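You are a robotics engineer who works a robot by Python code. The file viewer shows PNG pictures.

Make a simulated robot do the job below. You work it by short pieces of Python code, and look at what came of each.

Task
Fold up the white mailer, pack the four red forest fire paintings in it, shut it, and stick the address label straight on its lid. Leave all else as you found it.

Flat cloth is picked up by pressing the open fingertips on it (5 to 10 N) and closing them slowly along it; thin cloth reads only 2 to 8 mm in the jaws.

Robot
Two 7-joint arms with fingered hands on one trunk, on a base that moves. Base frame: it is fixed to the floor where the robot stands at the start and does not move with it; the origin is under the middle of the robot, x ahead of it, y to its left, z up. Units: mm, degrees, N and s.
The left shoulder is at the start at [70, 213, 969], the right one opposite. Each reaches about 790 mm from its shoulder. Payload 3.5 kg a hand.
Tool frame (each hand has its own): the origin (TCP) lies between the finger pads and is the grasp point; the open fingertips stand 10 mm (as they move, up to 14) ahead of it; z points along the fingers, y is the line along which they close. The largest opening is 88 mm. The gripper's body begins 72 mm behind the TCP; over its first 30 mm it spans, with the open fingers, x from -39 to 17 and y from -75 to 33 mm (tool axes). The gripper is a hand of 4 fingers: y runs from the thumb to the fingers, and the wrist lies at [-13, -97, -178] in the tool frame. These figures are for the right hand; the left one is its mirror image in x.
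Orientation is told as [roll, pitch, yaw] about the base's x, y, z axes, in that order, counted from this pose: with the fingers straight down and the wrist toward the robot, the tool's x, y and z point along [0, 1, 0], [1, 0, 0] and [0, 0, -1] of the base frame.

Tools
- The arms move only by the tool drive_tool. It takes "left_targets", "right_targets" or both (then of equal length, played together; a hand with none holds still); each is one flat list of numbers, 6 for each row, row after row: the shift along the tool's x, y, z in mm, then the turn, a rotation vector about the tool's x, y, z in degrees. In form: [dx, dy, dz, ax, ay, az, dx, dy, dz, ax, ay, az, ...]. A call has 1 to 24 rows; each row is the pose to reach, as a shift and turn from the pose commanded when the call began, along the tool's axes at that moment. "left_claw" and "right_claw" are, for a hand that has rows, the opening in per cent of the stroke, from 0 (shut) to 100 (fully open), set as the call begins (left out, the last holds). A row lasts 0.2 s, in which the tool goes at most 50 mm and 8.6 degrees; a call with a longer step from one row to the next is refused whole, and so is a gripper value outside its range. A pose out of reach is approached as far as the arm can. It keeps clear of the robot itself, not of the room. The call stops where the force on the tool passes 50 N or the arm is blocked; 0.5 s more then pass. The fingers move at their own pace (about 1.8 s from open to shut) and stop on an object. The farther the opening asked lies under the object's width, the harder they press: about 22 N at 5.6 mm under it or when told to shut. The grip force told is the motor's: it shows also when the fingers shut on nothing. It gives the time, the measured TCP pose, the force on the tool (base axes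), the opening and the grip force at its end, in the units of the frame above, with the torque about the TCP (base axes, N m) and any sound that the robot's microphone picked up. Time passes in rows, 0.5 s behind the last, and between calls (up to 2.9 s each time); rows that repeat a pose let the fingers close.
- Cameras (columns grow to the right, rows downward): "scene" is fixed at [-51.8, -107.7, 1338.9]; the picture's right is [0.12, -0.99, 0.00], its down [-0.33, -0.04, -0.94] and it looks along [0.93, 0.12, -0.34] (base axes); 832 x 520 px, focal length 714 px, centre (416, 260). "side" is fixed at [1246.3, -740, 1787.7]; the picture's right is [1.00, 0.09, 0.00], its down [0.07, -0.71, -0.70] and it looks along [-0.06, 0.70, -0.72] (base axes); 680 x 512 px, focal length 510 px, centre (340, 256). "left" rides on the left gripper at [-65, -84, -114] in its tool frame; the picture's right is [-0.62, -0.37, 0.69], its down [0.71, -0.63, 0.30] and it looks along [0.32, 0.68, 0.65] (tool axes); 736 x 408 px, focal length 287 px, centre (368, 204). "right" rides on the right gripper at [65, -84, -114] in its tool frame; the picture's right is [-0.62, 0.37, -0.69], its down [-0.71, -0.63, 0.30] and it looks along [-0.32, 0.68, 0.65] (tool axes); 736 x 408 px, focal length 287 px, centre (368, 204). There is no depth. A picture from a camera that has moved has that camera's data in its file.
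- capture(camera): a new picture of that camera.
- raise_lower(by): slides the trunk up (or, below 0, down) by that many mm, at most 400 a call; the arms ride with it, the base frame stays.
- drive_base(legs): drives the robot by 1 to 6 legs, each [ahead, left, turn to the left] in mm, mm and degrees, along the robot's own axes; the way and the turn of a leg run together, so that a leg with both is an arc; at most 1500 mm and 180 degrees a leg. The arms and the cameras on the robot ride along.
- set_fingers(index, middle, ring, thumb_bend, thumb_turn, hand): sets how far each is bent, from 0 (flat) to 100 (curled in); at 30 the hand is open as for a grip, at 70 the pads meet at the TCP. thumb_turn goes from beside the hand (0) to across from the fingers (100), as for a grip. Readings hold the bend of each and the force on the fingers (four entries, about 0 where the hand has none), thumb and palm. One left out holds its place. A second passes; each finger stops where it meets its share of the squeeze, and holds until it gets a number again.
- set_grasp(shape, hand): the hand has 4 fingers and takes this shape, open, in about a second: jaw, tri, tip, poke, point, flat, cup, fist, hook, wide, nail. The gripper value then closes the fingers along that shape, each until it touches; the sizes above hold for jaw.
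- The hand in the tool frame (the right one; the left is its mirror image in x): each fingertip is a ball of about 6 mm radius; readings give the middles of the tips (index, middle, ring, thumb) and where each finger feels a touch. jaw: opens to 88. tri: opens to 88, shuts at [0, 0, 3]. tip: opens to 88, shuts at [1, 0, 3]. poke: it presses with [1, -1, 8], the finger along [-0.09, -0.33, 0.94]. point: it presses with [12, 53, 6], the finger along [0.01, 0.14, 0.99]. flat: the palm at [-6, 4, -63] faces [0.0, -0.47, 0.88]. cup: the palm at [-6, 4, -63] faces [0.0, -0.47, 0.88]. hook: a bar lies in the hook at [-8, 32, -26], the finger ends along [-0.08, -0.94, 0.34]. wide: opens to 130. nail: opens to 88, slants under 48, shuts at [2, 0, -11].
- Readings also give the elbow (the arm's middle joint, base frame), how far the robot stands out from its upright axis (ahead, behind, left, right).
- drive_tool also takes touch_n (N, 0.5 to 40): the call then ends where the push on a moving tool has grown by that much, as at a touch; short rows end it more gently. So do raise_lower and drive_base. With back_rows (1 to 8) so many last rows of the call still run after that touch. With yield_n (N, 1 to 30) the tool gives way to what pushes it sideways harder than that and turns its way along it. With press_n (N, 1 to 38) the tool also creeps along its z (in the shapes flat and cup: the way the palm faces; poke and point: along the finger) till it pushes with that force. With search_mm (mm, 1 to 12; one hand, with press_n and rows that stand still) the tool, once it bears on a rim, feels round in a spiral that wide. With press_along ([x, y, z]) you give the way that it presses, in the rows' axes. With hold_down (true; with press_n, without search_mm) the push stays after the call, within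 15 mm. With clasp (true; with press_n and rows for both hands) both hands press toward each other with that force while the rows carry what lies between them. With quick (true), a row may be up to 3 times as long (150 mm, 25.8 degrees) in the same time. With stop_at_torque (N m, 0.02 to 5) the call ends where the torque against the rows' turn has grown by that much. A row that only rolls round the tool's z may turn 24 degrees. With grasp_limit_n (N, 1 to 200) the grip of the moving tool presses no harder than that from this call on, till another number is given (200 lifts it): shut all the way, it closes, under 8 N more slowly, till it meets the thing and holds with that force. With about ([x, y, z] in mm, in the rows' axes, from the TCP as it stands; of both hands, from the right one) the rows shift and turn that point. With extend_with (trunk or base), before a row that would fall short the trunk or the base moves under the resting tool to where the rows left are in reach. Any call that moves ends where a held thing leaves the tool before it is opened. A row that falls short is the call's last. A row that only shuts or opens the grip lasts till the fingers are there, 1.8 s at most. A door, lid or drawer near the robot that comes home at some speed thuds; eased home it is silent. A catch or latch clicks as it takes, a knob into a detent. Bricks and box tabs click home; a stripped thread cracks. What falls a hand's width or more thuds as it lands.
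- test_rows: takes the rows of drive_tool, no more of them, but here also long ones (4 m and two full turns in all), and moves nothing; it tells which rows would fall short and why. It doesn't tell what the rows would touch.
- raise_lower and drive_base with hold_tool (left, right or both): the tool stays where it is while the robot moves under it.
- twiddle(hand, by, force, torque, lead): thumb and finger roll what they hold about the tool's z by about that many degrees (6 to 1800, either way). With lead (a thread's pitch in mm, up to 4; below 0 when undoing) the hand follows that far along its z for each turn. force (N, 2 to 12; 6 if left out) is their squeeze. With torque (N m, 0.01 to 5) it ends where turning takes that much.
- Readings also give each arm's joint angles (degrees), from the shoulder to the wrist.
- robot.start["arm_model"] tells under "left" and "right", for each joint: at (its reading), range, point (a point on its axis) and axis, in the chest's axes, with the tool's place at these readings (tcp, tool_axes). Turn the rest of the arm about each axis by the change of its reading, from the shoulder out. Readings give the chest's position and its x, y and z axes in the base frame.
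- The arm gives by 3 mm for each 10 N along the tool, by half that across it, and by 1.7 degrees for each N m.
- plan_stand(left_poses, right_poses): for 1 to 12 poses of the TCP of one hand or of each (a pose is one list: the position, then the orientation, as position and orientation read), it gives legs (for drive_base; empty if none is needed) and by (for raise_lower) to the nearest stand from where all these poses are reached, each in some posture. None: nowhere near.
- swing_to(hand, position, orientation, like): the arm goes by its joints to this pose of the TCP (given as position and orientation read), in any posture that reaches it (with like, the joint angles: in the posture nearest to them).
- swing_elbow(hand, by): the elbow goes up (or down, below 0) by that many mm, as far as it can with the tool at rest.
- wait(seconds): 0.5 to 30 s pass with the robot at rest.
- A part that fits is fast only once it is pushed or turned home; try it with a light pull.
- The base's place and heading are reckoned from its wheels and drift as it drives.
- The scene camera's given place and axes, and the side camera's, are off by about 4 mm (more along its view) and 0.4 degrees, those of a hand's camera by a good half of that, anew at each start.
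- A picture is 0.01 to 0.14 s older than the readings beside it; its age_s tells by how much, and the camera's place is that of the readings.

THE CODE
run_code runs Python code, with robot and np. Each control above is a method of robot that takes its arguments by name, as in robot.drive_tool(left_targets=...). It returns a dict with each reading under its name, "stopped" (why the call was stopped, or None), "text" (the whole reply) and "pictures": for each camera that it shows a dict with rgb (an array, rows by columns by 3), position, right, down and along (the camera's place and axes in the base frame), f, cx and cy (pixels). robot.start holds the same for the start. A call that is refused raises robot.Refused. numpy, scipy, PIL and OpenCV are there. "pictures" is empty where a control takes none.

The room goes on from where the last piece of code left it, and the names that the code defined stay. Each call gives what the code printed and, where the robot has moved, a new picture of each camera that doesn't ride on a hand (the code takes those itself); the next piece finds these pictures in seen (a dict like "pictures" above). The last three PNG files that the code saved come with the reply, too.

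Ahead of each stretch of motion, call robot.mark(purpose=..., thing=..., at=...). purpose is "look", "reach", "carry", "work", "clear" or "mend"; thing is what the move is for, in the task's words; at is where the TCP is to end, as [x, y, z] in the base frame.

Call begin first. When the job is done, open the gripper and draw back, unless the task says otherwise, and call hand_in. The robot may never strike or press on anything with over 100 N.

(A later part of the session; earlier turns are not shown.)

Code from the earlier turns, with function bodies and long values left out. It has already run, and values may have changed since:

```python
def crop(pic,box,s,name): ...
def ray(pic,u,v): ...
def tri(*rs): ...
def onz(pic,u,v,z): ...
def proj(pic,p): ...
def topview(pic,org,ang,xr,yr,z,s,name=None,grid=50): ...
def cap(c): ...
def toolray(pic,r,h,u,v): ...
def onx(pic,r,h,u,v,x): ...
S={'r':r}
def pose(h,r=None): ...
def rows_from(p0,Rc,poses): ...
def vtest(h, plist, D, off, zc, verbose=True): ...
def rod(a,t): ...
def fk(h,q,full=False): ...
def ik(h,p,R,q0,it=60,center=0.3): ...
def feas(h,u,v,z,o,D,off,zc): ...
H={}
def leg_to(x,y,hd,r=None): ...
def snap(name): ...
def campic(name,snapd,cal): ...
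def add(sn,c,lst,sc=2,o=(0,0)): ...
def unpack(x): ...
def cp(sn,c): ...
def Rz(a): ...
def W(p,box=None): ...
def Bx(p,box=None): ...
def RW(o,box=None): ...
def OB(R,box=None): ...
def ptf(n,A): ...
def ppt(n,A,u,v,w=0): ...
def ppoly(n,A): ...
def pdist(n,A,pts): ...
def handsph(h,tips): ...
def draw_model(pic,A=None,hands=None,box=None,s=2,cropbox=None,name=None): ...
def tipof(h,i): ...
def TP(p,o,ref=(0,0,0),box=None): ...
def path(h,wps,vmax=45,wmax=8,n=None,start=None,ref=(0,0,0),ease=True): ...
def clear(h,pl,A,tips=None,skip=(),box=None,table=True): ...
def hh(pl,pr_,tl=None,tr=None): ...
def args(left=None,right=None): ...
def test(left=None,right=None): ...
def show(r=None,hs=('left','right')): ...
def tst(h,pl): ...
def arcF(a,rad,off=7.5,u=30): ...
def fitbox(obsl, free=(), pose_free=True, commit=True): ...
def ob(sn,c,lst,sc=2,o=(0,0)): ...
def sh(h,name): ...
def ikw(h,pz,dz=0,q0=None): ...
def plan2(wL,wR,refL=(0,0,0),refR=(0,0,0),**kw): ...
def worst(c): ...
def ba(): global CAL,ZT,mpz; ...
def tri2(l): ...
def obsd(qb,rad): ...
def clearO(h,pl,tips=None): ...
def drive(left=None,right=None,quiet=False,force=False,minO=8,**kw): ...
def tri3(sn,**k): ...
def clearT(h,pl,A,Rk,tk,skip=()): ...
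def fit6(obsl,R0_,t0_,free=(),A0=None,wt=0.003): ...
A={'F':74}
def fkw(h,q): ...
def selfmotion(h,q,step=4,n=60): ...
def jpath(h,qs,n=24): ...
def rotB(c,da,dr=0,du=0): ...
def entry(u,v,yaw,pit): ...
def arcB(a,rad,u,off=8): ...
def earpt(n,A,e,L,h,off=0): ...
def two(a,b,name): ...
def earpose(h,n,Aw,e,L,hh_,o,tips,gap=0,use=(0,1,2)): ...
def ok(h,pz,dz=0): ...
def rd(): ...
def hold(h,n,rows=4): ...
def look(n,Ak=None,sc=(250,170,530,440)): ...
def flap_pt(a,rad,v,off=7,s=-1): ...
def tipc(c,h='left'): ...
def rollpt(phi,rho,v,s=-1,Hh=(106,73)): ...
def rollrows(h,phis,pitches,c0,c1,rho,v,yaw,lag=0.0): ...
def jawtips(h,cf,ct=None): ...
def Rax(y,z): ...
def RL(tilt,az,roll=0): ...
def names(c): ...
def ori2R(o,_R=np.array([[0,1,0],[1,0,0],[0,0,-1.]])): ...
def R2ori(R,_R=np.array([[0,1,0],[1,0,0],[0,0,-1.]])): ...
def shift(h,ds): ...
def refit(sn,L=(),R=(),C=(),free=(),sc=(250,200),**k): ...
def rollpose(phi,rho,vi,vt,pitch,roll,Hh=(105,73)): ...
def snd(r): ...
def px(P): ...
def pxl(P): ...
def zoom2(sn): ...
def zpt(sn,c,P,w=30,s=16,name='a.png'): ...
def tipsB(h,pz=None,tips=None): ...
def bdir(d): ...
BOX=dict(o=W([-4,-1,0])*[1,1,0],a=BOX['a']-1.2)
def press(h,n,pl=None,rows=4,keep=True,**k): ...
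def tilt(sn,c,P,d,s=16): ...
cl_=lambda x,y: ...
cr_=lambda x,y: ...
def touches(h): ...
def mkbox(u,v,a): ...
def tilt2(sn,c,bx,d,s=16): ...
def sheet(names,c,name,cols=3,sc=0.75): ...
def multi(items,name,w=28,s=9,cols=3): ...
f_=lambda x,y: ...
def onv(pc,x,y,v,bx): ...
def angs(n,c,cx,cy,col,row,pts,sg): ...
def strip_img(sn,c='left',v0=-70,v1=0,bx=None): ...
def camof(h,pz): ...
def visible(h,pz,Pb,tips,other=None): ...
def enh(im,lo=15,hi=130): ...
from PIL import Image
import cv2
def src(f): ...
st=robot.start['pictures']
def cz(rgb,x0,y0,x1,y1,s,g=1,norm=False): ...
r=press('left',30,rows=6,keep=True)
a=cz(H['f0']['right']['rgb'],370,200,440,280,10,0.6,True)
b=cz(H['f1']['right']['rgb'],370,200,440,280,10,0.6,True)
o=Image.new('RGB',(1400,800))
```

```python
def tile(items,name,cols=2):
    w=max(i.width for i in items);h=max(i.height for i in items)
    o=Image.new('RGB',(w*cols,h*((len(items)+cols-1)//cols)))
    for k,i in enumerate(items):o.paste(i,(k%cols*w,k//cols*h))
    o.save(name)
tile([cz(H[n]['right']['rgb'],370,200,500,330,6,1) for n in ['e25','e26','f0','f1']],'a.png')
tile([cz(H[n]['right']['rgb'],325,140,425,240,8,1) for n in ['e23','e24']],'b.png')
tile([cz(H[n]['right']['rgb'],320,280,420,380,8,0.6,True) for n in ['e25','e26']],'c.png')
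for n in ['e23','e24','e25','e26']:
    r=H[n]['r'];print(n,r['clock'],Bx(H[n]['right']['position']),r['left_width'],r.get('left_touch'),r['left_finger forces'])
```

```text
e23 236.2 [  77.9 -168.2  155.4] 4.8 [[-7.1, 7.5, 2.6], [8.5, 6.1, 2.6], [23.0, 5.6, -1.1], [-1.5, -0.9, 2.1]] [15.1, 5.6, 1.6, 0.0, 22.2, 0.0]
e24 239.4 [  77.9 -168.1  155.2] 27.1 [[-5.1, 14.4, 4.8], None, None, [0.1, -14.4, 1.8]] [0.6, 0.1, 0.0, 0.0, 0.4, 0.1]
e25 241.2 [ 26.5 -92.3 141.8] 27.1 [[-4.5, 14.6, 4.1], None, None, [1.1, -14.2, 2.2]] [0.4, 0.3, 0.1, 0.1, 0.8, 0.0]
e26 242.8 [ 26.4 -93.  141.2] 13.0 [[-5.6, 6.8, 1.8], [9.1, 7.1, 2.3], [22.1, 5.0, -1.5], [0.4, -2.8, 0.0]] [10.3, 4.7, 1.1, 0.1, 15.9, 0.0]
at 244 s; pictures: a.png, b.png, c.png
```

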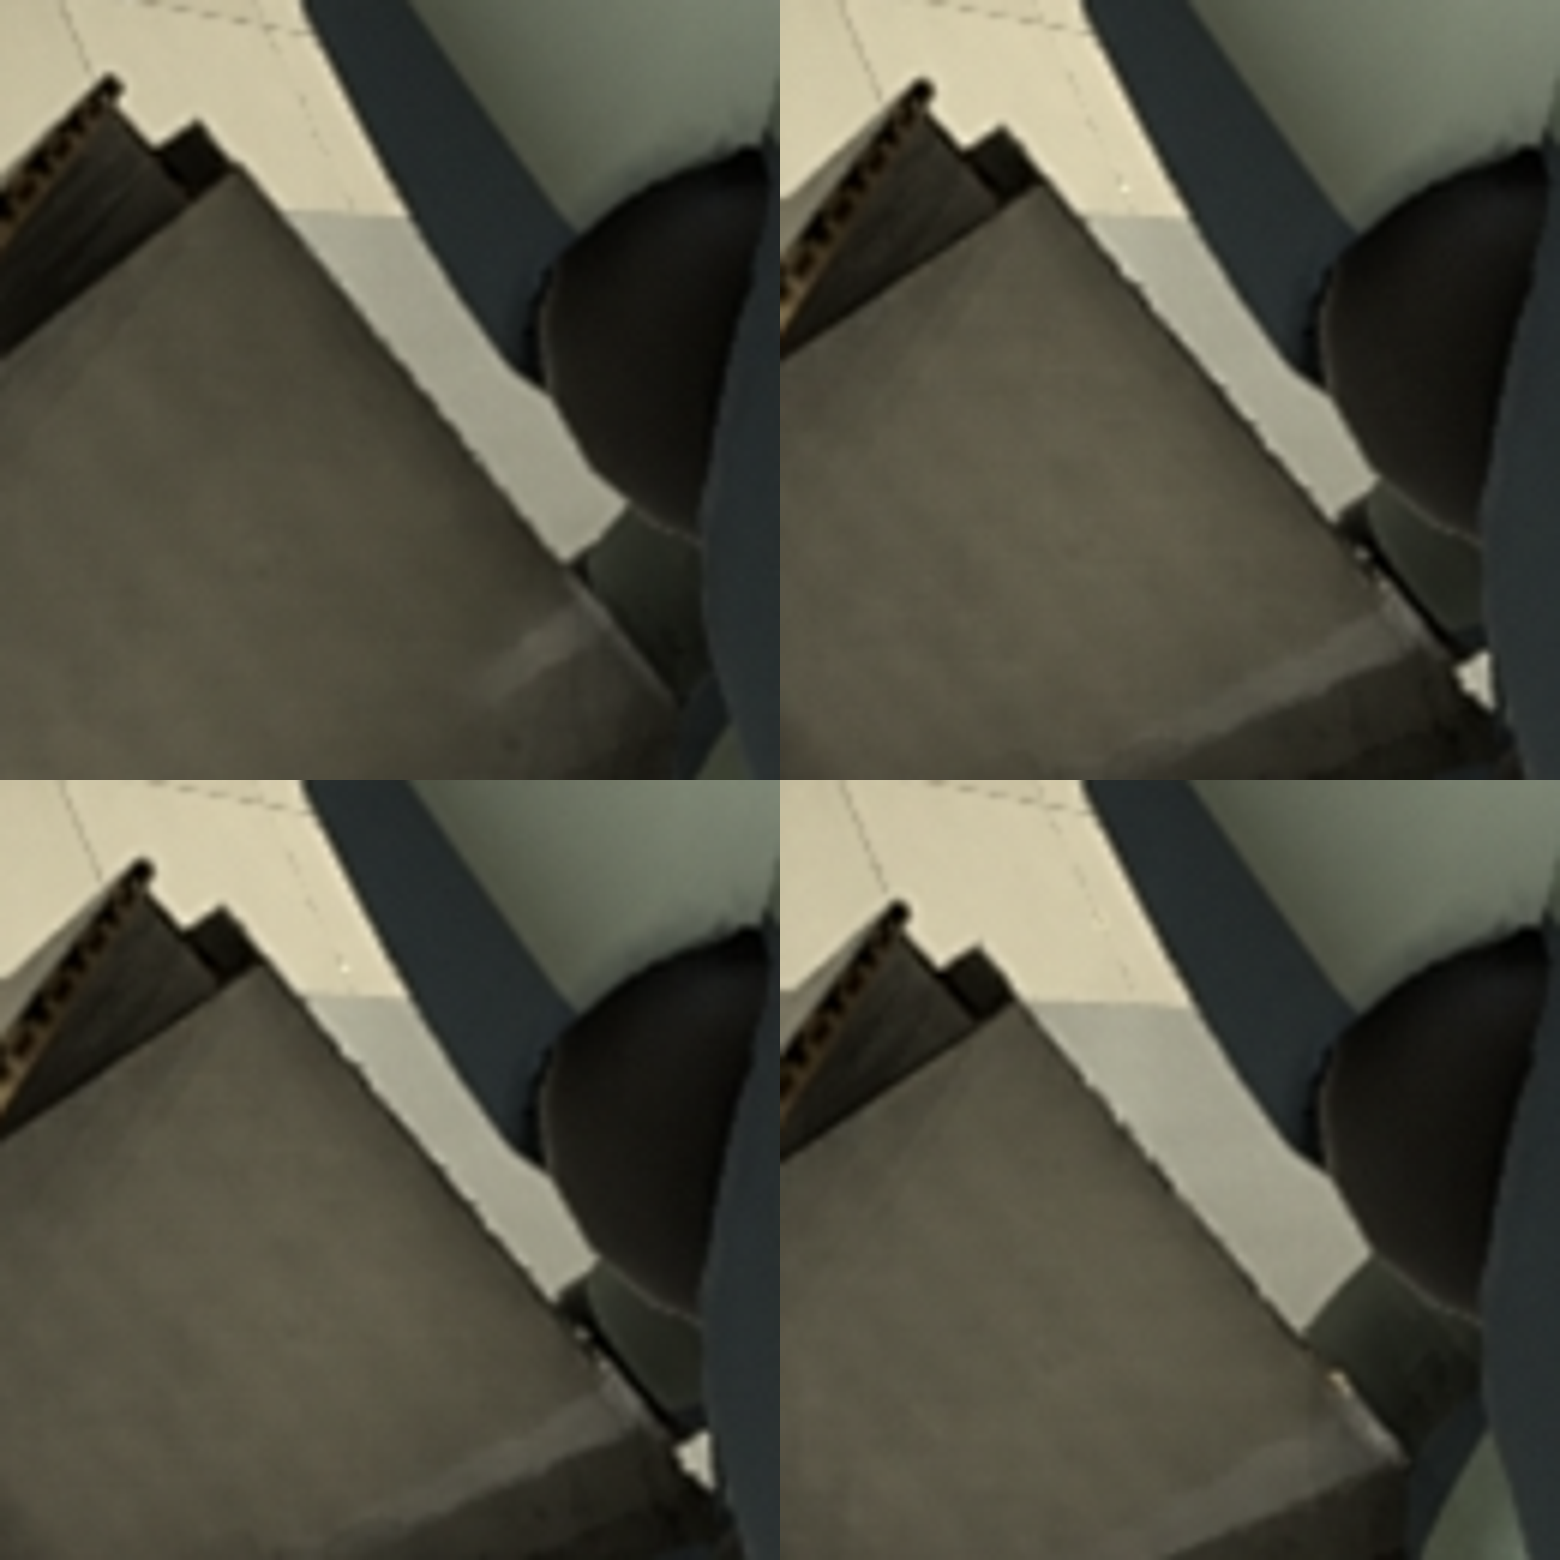

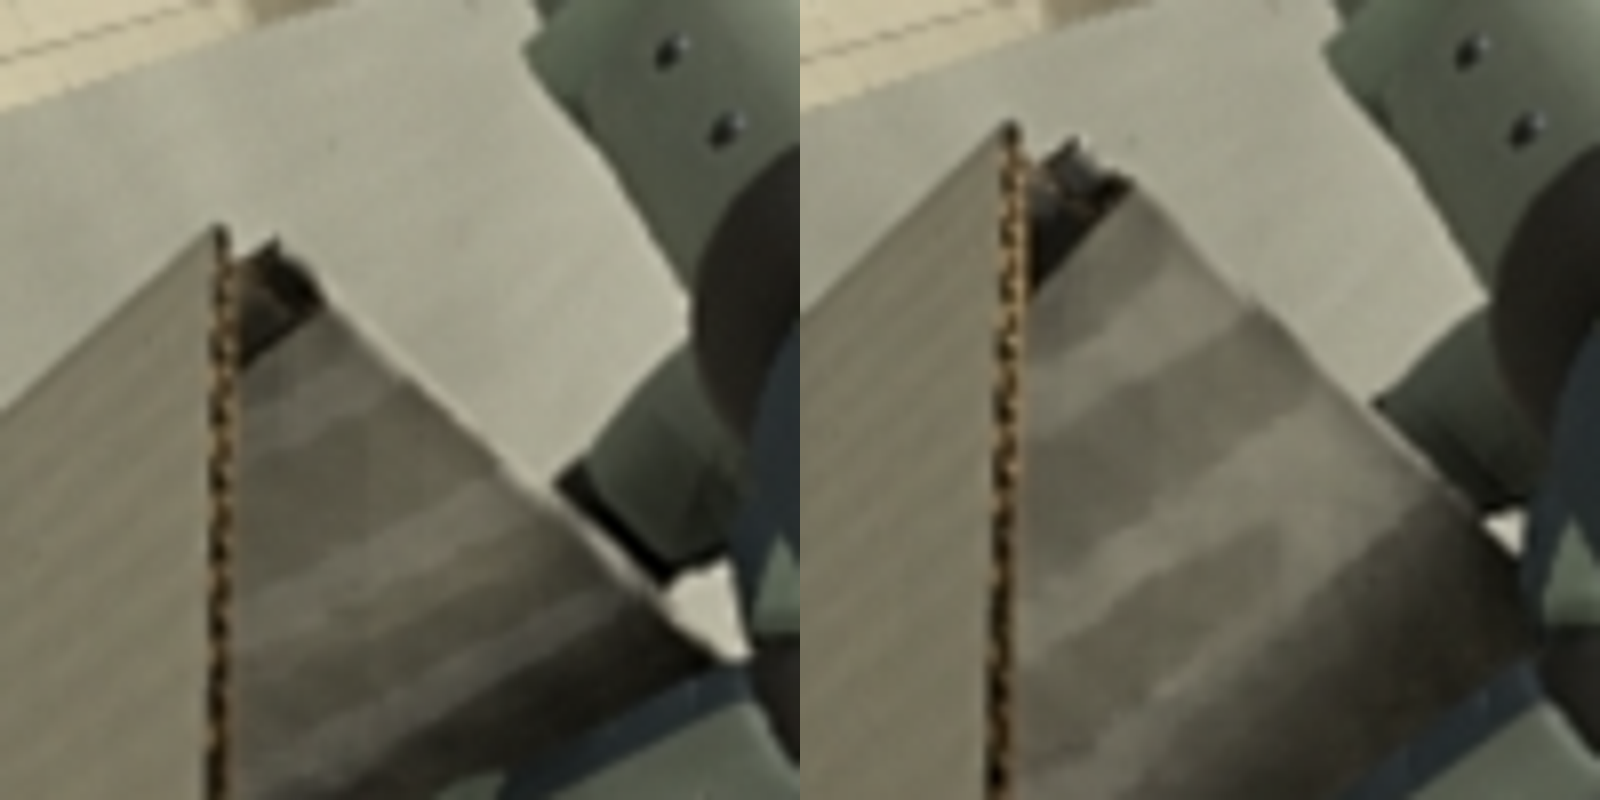

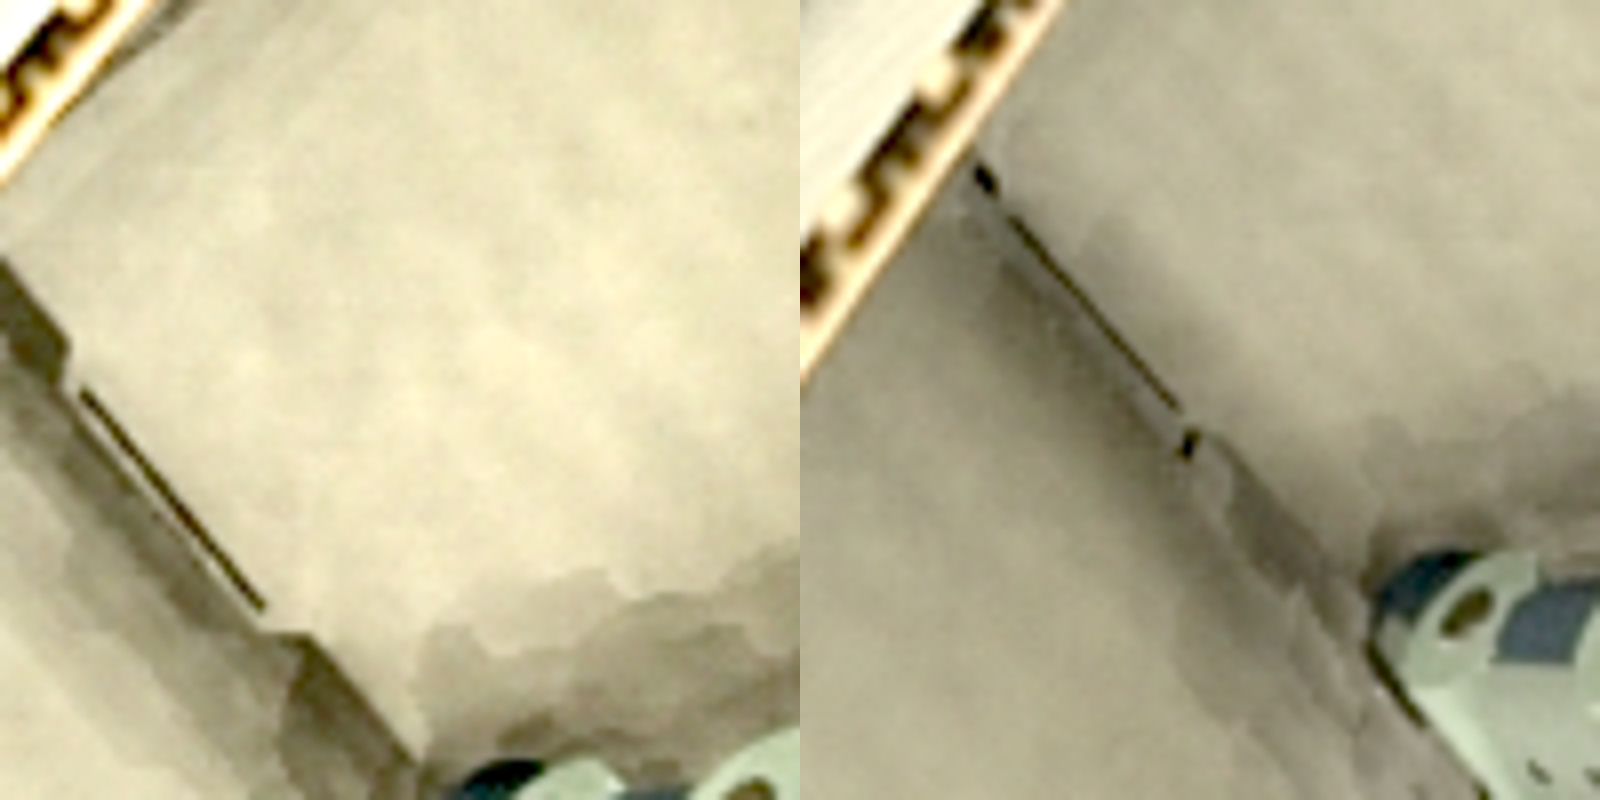

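```python
for n in ['e%d'%i for i in range(8,27)]+['f1']:
    r=H[n]['r']
    print(n,round(r['clock'],1),'L',Bx(r['left_position']).round(1),np.round(r['left_orientation'],0),'w',r['left_width'],'ff',r['left_finger forces'],'F',r['left_contact_force'])
    print('     tips y',[t[1] for t in r['left_fingertips']],'touch y',[None if t is None else t[1] for t in r.get('left_touch',[])],' R',Bx(r['right_position']).round(1),np.round(r['right_orientation'],0),r['right_contact_force'],r['right_finger forces'],r.get('right_touch'))
```

```text
e8 201.6 L [-122.2  -49.8   50.1] [ -4. -33.  -2.] w 81.1 ff [0.1, 0.0, 0.0, 0.1, 0.0, 0.1] F [0.2, -0.1, 1.2]
     tips y [49.0, 49.9, 49.5, -50.4] touch y []  R [ -46.  -120.2   20.1] [  9.   0. 114.] [2.4, -0.5, 6.0] [13.1, 0.0, 0.0, 0.0, 7.2, 0.1] [[11.1, 45.5, -49.3], None, None, [25.6, 52.0, -36.6]]
e9 210.0 L [-103.8   -4.9   21. ] [  0. -10.  -5.] w 16.0 ff [2.0, 1.4, 0.1, 0.1, 4.9, 0.0] F [-1.8, 0.6, 0.1]
     tips y [16.4, 16.9, 17.9, -4.1] touch y [10.8, 12.3, None, 0.2]  R [ -46.9 -119.4   20.3] [  9.   0. 115.] [0.7, -1.6, 4.6] [4.6, 0.1, 0.0, 0.0, 3.0, 0.0] [[10.9, 39.7, -49.2], None, None, [31.1, 51.9, -40.4]]
e10 211.5 L [-100.7   -4.6   11.2] [  1. -10.  -5.] w 15.7 ff [3.1, 1.1, 6.1, 0.0, 12.7, 1.9] F [-6.4, 0.7, 21.2]
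     tips y [14.4, 14.5, 16.6, -4.1] touch y [19.8, 10.1, 20.8, -0.9]  R [ -46.4 -119.2   20.1] [  9.   0. 115.] [0.9, 1.0, 4.4] [5.4, 0.0, 0.0, 0.0, 1.2, 0.0] [[10.0, 40.7, -48.5], None, None, [30.9, 52.1, -41.1]]
e11 212.7 L [-101.7   -4.6   12. ] [  1. -10.  -5.] w 14.4 ff [8.6, 3.7, 9.5, 0.0, 24.9, 4.4] F [-8.1, 0.6, 24.6]
     tips y [11.9, 14.3, 16.4, -3.4] touch y [9.1, 9.9, 21.0, 0.1]  R [ -46.7 -119.3   20.2] [  9.   0. 115.] [0.1, 2.5, 4.3] [5.5, 0.0, 0.0, 0.1, 1.5, 0.0] [[11.4, 41.7, -49.0], None, None, [31.8, 52.0, -40.7]]
e12 217.4 L [-95.5   0.8  24.2] [-0.  7. -9.] w 14.1 ff [9.2, 4.6, 1.3, 0.0, 20.1, 0.0] F [-4.7, 0.6, 16.7]
     tips y [12.3, 14.4, 15.4, -2.6] touch y [9.0, 10.3, 10.3, -0.6]  R [ -46.7 -120.1   20. ] [  9.   0. 115.] [0.5, 0.7, 2.8] [4.4, 0.0, 0.1, 0.0, 2.1, 0.0] [[11.0, 41.9, -49.1], None, None, [29.2, 52.4, -41.0]]
e13 219.9 L [-95.3   0.8  24.3] [-0.  8. -9.] w 14.2 ff [8.8, 4.4, 1.2, 0.0, 19.7, 0.0] F [-5.3, 0.2, 15.1]
     tips y [12.3, 14.4, 15.4, -2.6] touch y [9.0, 9.9, 9.8, -0.3]  R [-37.2 -95.6  44.2] [ -8. -17. 141.] [0.0, -0.8, 0.5] [0.0, 0.1, 0.0, 0.0, 0.1, 0.1] None
e14 221.8 L [-95.5   0.5  24. ] [ 0.  8. -9.] w 14.4 ff [8.8, 4.6, 1.3, 0.0, 19.7, 0.1] F [-4.2, 3.2, 14.4]
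     tips y [12.3, 14.4, 15.4, -2.6] touch y [7.8, 10.3, 10.9, 0.3]  R [-42.3 -93.   21. ] [ -8. -21. 141.] [2.9, -2.5, 23.8] [14.4, 8.1, 0.0, 0.1, 0.0, 0.1] [[9.5, 79.6, -28.2], [-9.0, 89.8, -20.7], None, None]
e15 222.3 L [-95.6   0.5  24. ] [ 0.  8. -9.] w 14.3 ff [8.9, 4.6, 1.5, 0.0, 19.2, 0.0] F [-3.4, 2.6, 13.5]
     tips y [12.3, 14.4, 15.4, -2.6] touch y [9.0, 10.1, 10.7, -0.7]  R [-42.6 -91.4  18.3] [ -8. -21. 141.] [1.9, -2.6, 24.1] [9.5, 13.4, 0.1, 0.1, 0.0, 0.1] [[9.3, 82.9, -28.0], [-9.2, 89.5, -25.8], None, None]
e16 223.6 L [-97.2  -1.2  23.2] [-0.  8. -9.] w 17.3 ff [1.5, 0.9, 0.3, 0.0, 0.1, 0.0] F [2.6, 0.8, 1.3]
     tips y [14.5, 16.8, 17.5, -5.1] touch y [10.5, 12.1, None, None]  R [-44.4 -90.   19. ] [ -8. -22. 141.] [-2.7, -1.2, 32.8] [16.4, 14.8, 0.0, 0.0, 0.0, 0.0] [[9.8, 79.2, -28.7], [-9.1, 88.8, -20.0], None, None]
e17 225.8 L [-98.   -0.3  21.2] [-0.  8. -9.] w 11.9 ff [9.5, 4.8, 3.1, 0.0, 17.4, 0.0] F [-0.4, -0.3, -0.1]
     tips y [14.7, 16.0, 16.9, -0.7] touch y [12.1, 12.0, 12.7, 1.9]  R [-48.8 -88.7  26.5] [ -8. -22. 142.] [-6.5, 0.9, 34.2] [16.7, 15.7, 0.1, 0.0, 0.0, 0.0] [[10.1, 75.7, -19.4], [-9.3, 85.4, -13.4], None, None]
e18 228.0 L [-95.1   0.1  22.3] [-0.  8. -9.] w 10.6 ff [12.7, 4.1, 1.7, 0.1, 17.0, 0.0] F [1.7, -1.3, -0.8]
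     tips y [15.4, 16.0, 13.7, -0.7] touch y [12.8, 11.7, 9.7, 3.1]  R [-44.3 -78.   32.1] [ -1. -13. 161.] [-1.1, 0.4, 2.2] [0.1, 2.2, 0.0, 0.0, 0.0, 0.0] [None, [-8.4, 62.7, -26.4], None, None]
e19 229.0 L [-95.6   0.3  22.1] [-0.  8. -9.] w 10.6 ff [12.6, 4.2, 1.8, 0.1, 17.6, 0.0] F [0.8, 0.5, 1.1]
     tips y [15.4, 14.6, 13.7, -0.8] touch y [13.0, 12.2, 10.1, 3.2]  R [-43.3 -77.7  30.8] [ -1. -13. 161.] [-0.3, 0.2, 1.6] [0.1, 0.7, 0.0, 0.0, 0.1, 0.0] [None, [-10.5, 62.6, -29.1], None, None]
e20 231.6 L [-97.   -1.6  21.4] [-0.  8. -9.] w 18.7 ff [0.1, 0.0, 0.0, 0.0, 0.0, 0.0] F [-0.2, 1.1, 0.0]
     tips y [21.8, 19.2, 18.2, -5.7] touch y []  R [-52.7 -71.3  15.3] [ -2. -22. 164.] [1.1, -3.5, 36.2] [7.2, 9.2, 18.4, 0.0, 0.0, 0.0] [[9.2, 60.4, -35.2], [-8.8, 59.8, -39.7], [-27.1, 64.0, -36.5], None]
e21 232.9 L [-94.3  -0.2  21.1] [ 0.  2. -4.] w 6.4 ff [6.2, 3.4, 0.8, 0.0, 11.8, 0.0] F [-1.5, -1.1, 0.1]
     tips y [11.8, 12.0, 12.5, -5.1] touch y [8.1, 8.5, 7.2, -1.1]  R [-53.4 -68.8  15.6] [ -2. -22. 165.] [1.2, -3.1, 37.2] [7.0, 9.4, 19.3, 0.0, 0.0, 0.0] [[9.1, 60.0, -33.8], [-9.0, 58.1, -37.6], [-27.1, 65.3, -33.0], None]
e22 233.5 L [-94.5  -0.2  21.1] [ 0.  2. -4.] w 5.4 ff [11.3, 5.9, 2.2, 0.1, 20.3, 0.1] F [-0.7, -1.1, -0.1]
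     tips y [10.3, 11.0, 12.5, -5.1] touch y [8.7, 7.7, 7.8, -1.4]  R [-53.  -70.3  15.4] [ -2. -22. 165.] [0.7, -2.2, 35.1] [6.1, 4.4, 23.3, 0.0, 0.1, 0.0] [[8.6, 59.8, -34.6], [-8.9, 57.6, -38.8], [-27.2, 65.0, -34.8], None]
e23 236.2 L [-92.8   2.1  22.3] [ 0.  2. -4.] w 4.8 ff [15.1, 5.6, 1.6, 0.0, 22.2, 0.0] F [0.2, 0.6, 1.8]
     tips y [10.4, 11.0, 11.4, -4.1] touch y [7.5, 6.1, 5.6, -0.9]  R [-10.4 -73.9  70.1] [  0. -17. 163.] [-0.5, -0.5, -0.2] [0.0, 0.0, 0.1, 0.0, 0.1, 0.0] None
e24 239.4 L [-94.7   0.7  21.6] [ 0.  2. -4.] w 27.1 ff [0.6, 0.1, 0.0, 0.0, 0.4, 0.1] F [0.7, 0.0, -0.2]
     tips y [18.7, 19.2, 20.5, -20.6] touch y [14.4, None, None, -14.4]  R [-10.4 -73.9  69.9] [  0. -17. 163.] [-0.2, -0.4, 0.0] [0.1, 0.0, 0.0, 0.1, 0.1, 0.0] None
e25 241.2 L [-94.9   0.5  21.6] [ 0.  2. -4.] w 27.1 ff [0.4, 0.3, 0.1, 0.1, 0.8, 0.0] F [-0.6, -0.6, 0.2]
     tips y [20.1, 19.2, 20.5, -19.7] touch y [14.6, None, None, -14.2]  R [-89.9 -69.8  43.5] [   7.  -13. -167.] [-0.2, -0.4, -0.2] [0.0, 0.0, 0.0, 0.1, 0.0, 0.0] None
e26 242.8 L [-105.9    2.2   21.4] [ 0.  0. -0.] w 13.0 ff [10.3, 4.7, 1.1, 0.1, 15.9, 0.0] F [-0.9, 0.2, -0.2]
     tips y [9.5, 10.9, 11.9, -6.9] touch y [6.8, 7.1, 5.0, -2.8]  R [-90.  -70.3  43.7] [   7.  -13. -167.] [0.2, 0.4, 0.3] [0.0, 0.1, 0.1, 0.0, 0.0, 0.0] None
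f1 244.3 L [-104.4    1.7   13.7] [ 0. -0. -0.] w 12.7 ff [10.9, 5.5, 0.5, 0.0, 23.6, 0.0] F [-6.5, -2.8, 27.5]
     tips y [7.9, 8.5, 8.6, -8.1] touch y [4.8, 4.7, 4.2, -3.9]  R [-92.  -70.6  42.8] [   7.  -13. -167.] [-0.4, 0.9, 0.0] [0.0, 0.0, 0.0, 0.0, 0.1, 0.0] None
at 244 s; pictures: none, as the robot has not moved
```

```python
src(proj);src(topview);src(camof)
def rect(sn,c,O,ex,ey,w,h,s=20,box=None,g=0.7):
    cam=camof(sn,c);O=np.array(O,float);ex=np.array(ex,float);ey=np.array(ey,float)
    xs=(np.arange(int(w*s))+.5)/s;ys=(np.arange(int(h*s))+.5)/s
    P=O+xs[None,:,None]*ex+ys[:,None,None]*ey
    bx=box or BOX
    o=W([0,0,0],bx);M=np.array([W(e,bx)-o for e in np.eye(3)])
    Pw=o+P@M;d=Pw-np.array(cam['position'])
    z=d@np.array(cam['along']);x=cam['cx']+cam['f']*(d@np.array(cam['right']))/z;y=cam['cy']+cam['f']*(d@np.array(cam['down']))/z
    out=cv2.remap(H[sn][c]['rgb'],(x-.5).astype(np.float32),(y-.5).astype(np.float32),cv2.INTER_CUBIC).astype(float)
    lo,hi=np.percentile(out,0.2),np.percentile(out,99);out=np.clip((out-lo)/(hi-lo),0,1)**g*255
    return Image.fromarray(out.astype(np.uint8))
tile([rect(n,'right',[-112,-58,2],[0,1,0],[1,0,0],50,22,20) for n in ['f0','f1','e26']],'a.png',1)
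```

```text
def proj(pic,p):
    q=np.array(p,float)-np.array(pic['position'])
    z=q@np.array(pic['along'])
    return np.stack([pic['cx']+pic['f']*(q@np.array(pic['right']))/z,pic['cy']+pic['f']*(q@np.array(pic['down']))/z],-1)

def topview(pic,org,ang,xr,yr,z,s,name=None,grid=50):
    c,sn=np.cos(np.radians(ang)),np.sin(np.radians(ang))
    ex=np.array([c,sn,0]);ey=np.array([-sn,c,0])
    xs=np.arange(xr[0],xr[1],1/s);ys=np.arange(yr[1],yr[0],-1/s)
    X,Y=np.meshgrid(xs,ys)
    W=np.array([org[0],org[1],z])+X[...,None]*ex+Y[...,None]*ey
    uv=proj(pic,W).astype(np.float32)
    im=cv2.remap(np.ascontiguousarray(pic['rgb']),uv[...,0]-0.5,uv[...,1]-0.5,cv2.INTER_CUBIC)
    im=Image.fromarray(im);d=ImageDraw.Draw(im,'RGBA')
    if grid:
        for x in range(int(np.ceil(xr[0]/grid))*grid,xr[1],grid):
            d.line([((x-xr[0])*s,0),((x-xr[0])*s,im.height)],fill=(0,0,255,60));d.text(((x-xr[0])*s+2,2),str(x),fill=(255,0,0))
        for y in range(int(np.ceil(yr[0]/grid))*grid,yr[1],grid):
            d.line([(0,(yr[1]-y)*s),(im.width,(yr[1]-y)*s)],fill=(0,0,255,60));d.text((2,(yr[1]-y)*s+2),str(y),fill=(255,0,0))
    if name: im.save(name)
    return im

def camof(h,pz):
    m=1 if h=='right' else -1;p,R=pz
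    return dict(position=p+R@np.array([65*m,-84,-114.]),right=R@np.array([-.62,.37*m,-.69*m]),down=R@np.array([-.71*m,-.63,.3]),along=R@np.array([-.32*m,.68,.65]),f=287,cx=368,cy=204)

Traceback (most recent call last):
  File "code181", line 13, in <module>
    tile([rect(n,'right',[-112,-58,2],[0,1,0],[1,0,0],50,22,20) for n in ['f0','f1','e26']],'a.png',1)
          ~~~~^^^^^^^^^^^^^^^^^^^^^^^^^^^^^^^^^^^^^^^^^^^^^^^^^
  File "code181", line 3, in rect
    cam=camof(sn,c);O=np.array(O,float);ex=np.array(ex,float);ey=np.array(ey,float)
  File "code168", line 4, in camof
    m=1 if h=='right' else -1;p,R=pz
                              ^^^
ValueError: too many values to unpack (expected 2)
at 244 s; pictures: none, as the robot has not moved
```

```python
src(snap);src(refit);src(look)
def rect(sn,c,O,ex,ey,w,h,s=20,box=None,g=0.7):
    cam=H[sn][c];O=np.array(O,float);ex=np.array(ex,float);ey=np.array(ey,float)
    xs=(np.arange(int(w*s))+.5)/s;ys=(np.arange(int(h*s))+.5)/s
    P=O+xs[None,:,None]*ex+ys[:,None,None]*ey
    bx=box or BOX
    o=W([0,0,0],bx);M=np.array([W(e,bx)-o for e in np.eye(3)])
    uv=proj(cam,o+P@M).astype(np.float32)
    out=cv2.remap(np.ascontiguousarray(cam['rgb']),uv[...,0]-.5,uv[...,1]-.5,cv2.INTER_CUBIC).astype(float)
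    lo,hi=np.percentile(out,0.2),np.percentile(out,99);out=np.clip((out-lo)/(hi-lo),0,1)**g*255
    return Image.fromarray(out.astype(np.uint8))
tile([rect(n,'right',[-112,-58,2],[0,1,0],[1,0,0],50,22,20) for n in ['f0','f1','e26']],'a.png',1)
```

```text
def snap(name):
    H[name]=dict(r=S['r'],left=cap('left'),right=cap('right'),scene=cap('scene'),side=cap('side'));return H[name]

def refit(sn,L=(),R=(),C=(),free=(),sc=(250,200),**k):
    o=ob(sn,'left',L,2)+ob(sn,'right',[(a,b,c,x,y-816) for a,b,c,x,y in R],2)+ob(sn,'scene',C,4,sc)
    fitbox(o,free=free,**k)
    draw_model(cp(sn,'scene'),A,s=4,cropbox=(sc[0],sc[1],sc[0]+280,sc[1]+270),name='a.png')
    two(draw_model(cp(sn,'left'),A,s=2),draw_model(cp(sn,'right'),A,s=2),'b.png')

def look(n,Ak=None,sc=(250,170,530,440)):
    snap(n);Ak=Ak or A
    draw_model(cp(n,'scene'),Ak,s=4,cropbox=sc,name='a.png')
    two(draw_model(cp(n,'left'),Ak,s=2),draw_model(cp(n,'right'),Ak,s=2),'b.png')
at 244 s; pictures: a.png
```

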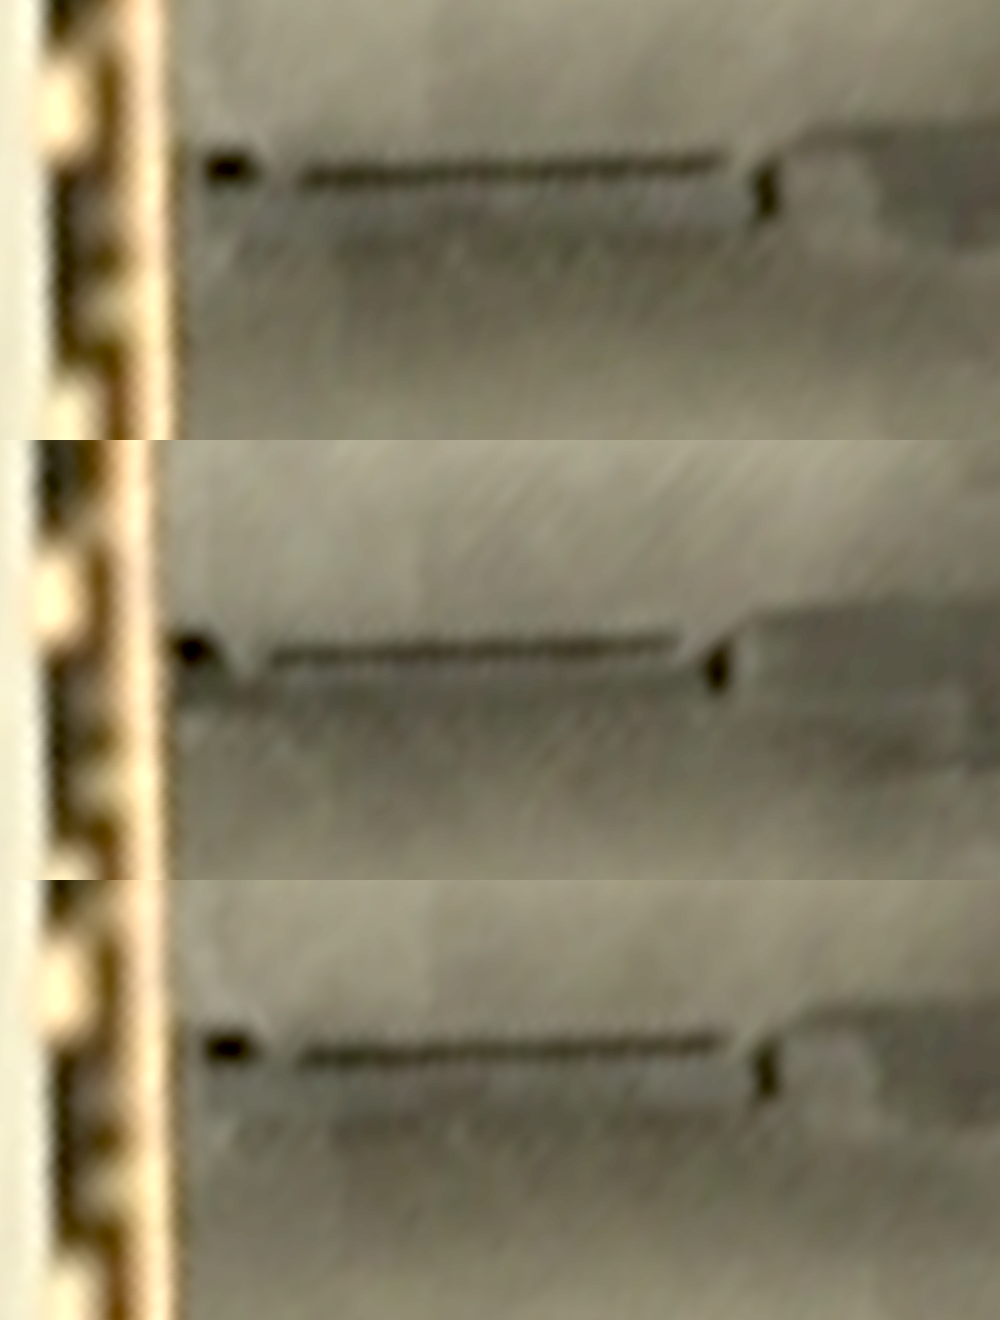

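```python
robot.mark(purpose='reach',thing='white mailer: top of the left wall',at=[round(float(x)) for x in W([-64,-66,19])])
S['r']=robot.set_fingers(index=33,hand='right');show();r=S['r'];print(r['right_fingertips'],r['right_shape'],r['right_bend'])
pl=path('right',[TP([-72,-83,32],[2,-20,93]),TP([-64,-81,20],[0,-22,90])],vmax=25)
pl2=[TP([-64,v,20],[0,-22,90]) for v in (-76,-71,-67,-65)]
print(len(pl),hh([pose('left')],pl+pl2))
print(clear('right',pl+pl2,A))
print(tipsB('right',pl2[-1]).round(1))
print(robot.test_rows(**args(None,pl+pl2))['text'][:300])
```

```text
t 246.2 stopped None {}
left tcp [-103.4    1.4   10.7] ori [  0.1  -0.6 -89.7] F [-7.1  0.1 28.4] w 12.6 ff [12.5, 5.2, 0.5, 0.0, 23.5, 0.0] 
   idx [-94.7  -4.4  10.3] th [-111.5    1.1   10.2] q [  81   38   46   97    4    5 -104]
right tcp [-87.6 -69.4  42.6] ori [  6.9 -12.9 103.9] F [ 0.  -0.7 -0.1] w 36.8 ff [0.0, 0.0, 0.1, 0.0, 0.1, 0.1] 
   idx [-131.4  -85.7   50.1] th [-117.3 -107.1   95.2] q [  82   -7   28   59  -19  -53 -104]
{'left_mean force': [-6.75, -0.89, 27.51], 'left_still pressing with': 30, 'left_touch': [[-6.2, 5.4, 2.3], [8.5, 4.2, 1.4], [22.6, 4.4, -1.1], [-0.5, -4.4, 1.6]], 'right_mean force': [0.04, 0.12, -0.18], 'stops so far': 1}
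[[4.9, 47.0, 3.6], [-9.4, 89.5, -15.9], [-28.7, 82.3, -19.8], [34.4, 48.7, -39.0]] fingers [33.0, 0.0, 0.0, 33.0, 5.0]
4 [(26, 'palm', 'palm'), (35, 'th', 'ring'), (34, 'th', 'ring'), (32, 'th', 'ring'), (28, 'th', 'ring'), (23, 'th', 'ring'), (19, 'th', 'ring'), (17, 'th', 'ring')]
[(4, 'idx', 'F'), (3, 'idx', 'F'), (0, 'idx', 'F'), (-6, 'th', 'F'), (-8, 'th', 'F'), (-8, 'idx', 'F'), (-6, 'idx', 'F'), (-5, 'ring', 'il')]
[[-108.9  -69.9   34.3]
 [-141.   -55.6   68.3]
 [-132.9  -36.3   69.2]
 [ -94.5  -99.4   74.4]]
every row is in reach
right fingertips at the last pose, as now bent (base frame): [[858.0, 93.0, 836.0], [826.0, 107.0, 869.0], [834.0, 126.0, 870.0], [873.0, 64.0, 876.0]]
at 246 s; pictures: scene, side
```

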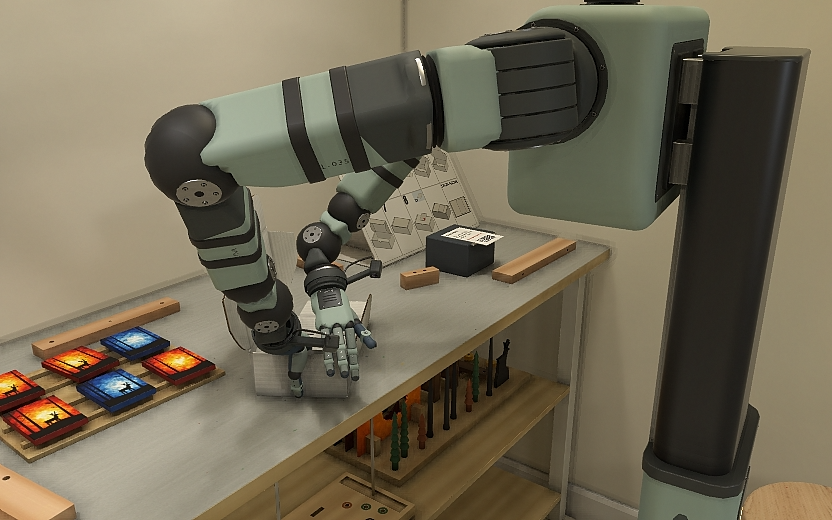

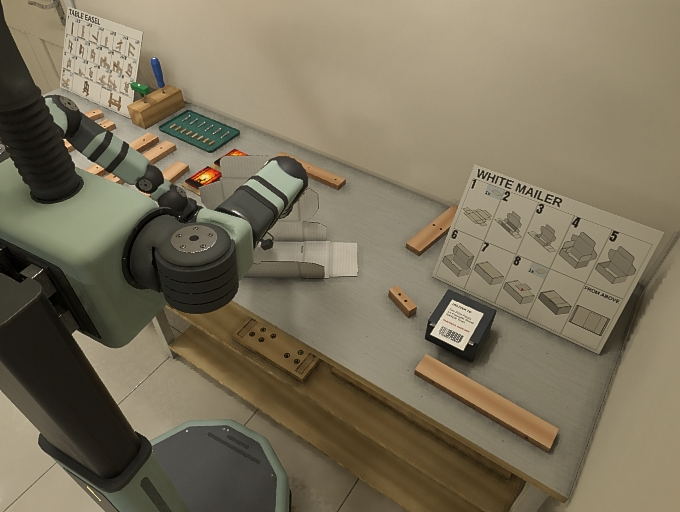

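```python
pl=path('right',[TP([-70,-85,33],[2,-20,93]),TP([-62,-83,23],[0,-22,90])],vmax=25)
pl2=[TP([-62,v,22],[0,-22,90]) for v in (-78,-73,-69,-66,-64,-62)]
r=drive(right=pl+pl2,touch_n=5);print(snd(r));show(hs=('left',));print(r.get('right_touch'))
snap('f2')
tile([Image.fromarray(H['f2'][c]['rgb']).resize((1472,816),Image.LANCZOS) for c in ('left','right')],'b.png',1)
cz(H['f2']['scene']['rgb'],230,290,400,420,8).save('a.png')
```

```text
t 249.7 stopped stopped in row 10 (right hand): the force on the tool changed by as much as was asked; the commanded pose now lies on the row's line, as far along as the tool got {}
right tcp [-62.4 -68.6  22.3] ori [ -0.2 -22.   90.7] F [ 1.  -4.3 -0.9] w 37.9 ff [4.2, 0.0, 0.0, 0.0, 0.0, 0.0] 
   idx [-105.9  -73.5   37. ] th [ -92.6 -103.5   76.6] q [  76    5   30   64  -28  -42 -107]
{'left_still pressing with': 30, 'left_touch': [[-6.8, 4.9, 2.9], [9.8, 4.1, 1.0], None, [-0.3, -5.5, 1.0]], 'right_touch': [[-1.6, 45.0, 1.1], None, None, None], "right joints allow a turn about the tool's z of": [200.0, -90.0], 'stops so far': 1, 'stopped in row 10 (right hand)': "the force on the tool changed by as much as was asked; the commanded pose now lies on the row's line, as far along as the tool got"}
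SOUND: []
None
t 249.7 stopped stopped in row 10 (right hand): the force on the tool changed by as much as was asked; the commanded pose now lies on the row's line, as far along as the tool got {}
left tcp [-103.     1.4   10.4] ori [  0.2  -0.6 -89.7] F [-6.4 -0.4 29.8] w 12.0 ff [15.4, 4.7, 0.3, 0.0, 24.0, 0.0] 
   idx [-94.3  -4.4  10. ] th [-111.1    1.1    9.9] q [  81   38   46   96    4    5 -104]
{'left_still pressing with': 30, 'left_touch': [[-6.8, 4.9, 2.9], [9.8, 4.1, 1.0], None, [-0.3, -5.5, 1.0]], 'right_touch': [[-1.6, 45.0, 1.1], None, None, None], "right joints allow a turn about the tool's z of": [200.0, -90.0], 'stops so far': 1, 'stopped in row 10 (right hand)': "the force on the tool changed by as much as was asked; the commanded pose now lies on the row's line, as far along as the tool got"}
[[-1.6, 45.0, 1.1], None, None, None]
at 250 s; pictures: scene, side, b.png, a.png
```

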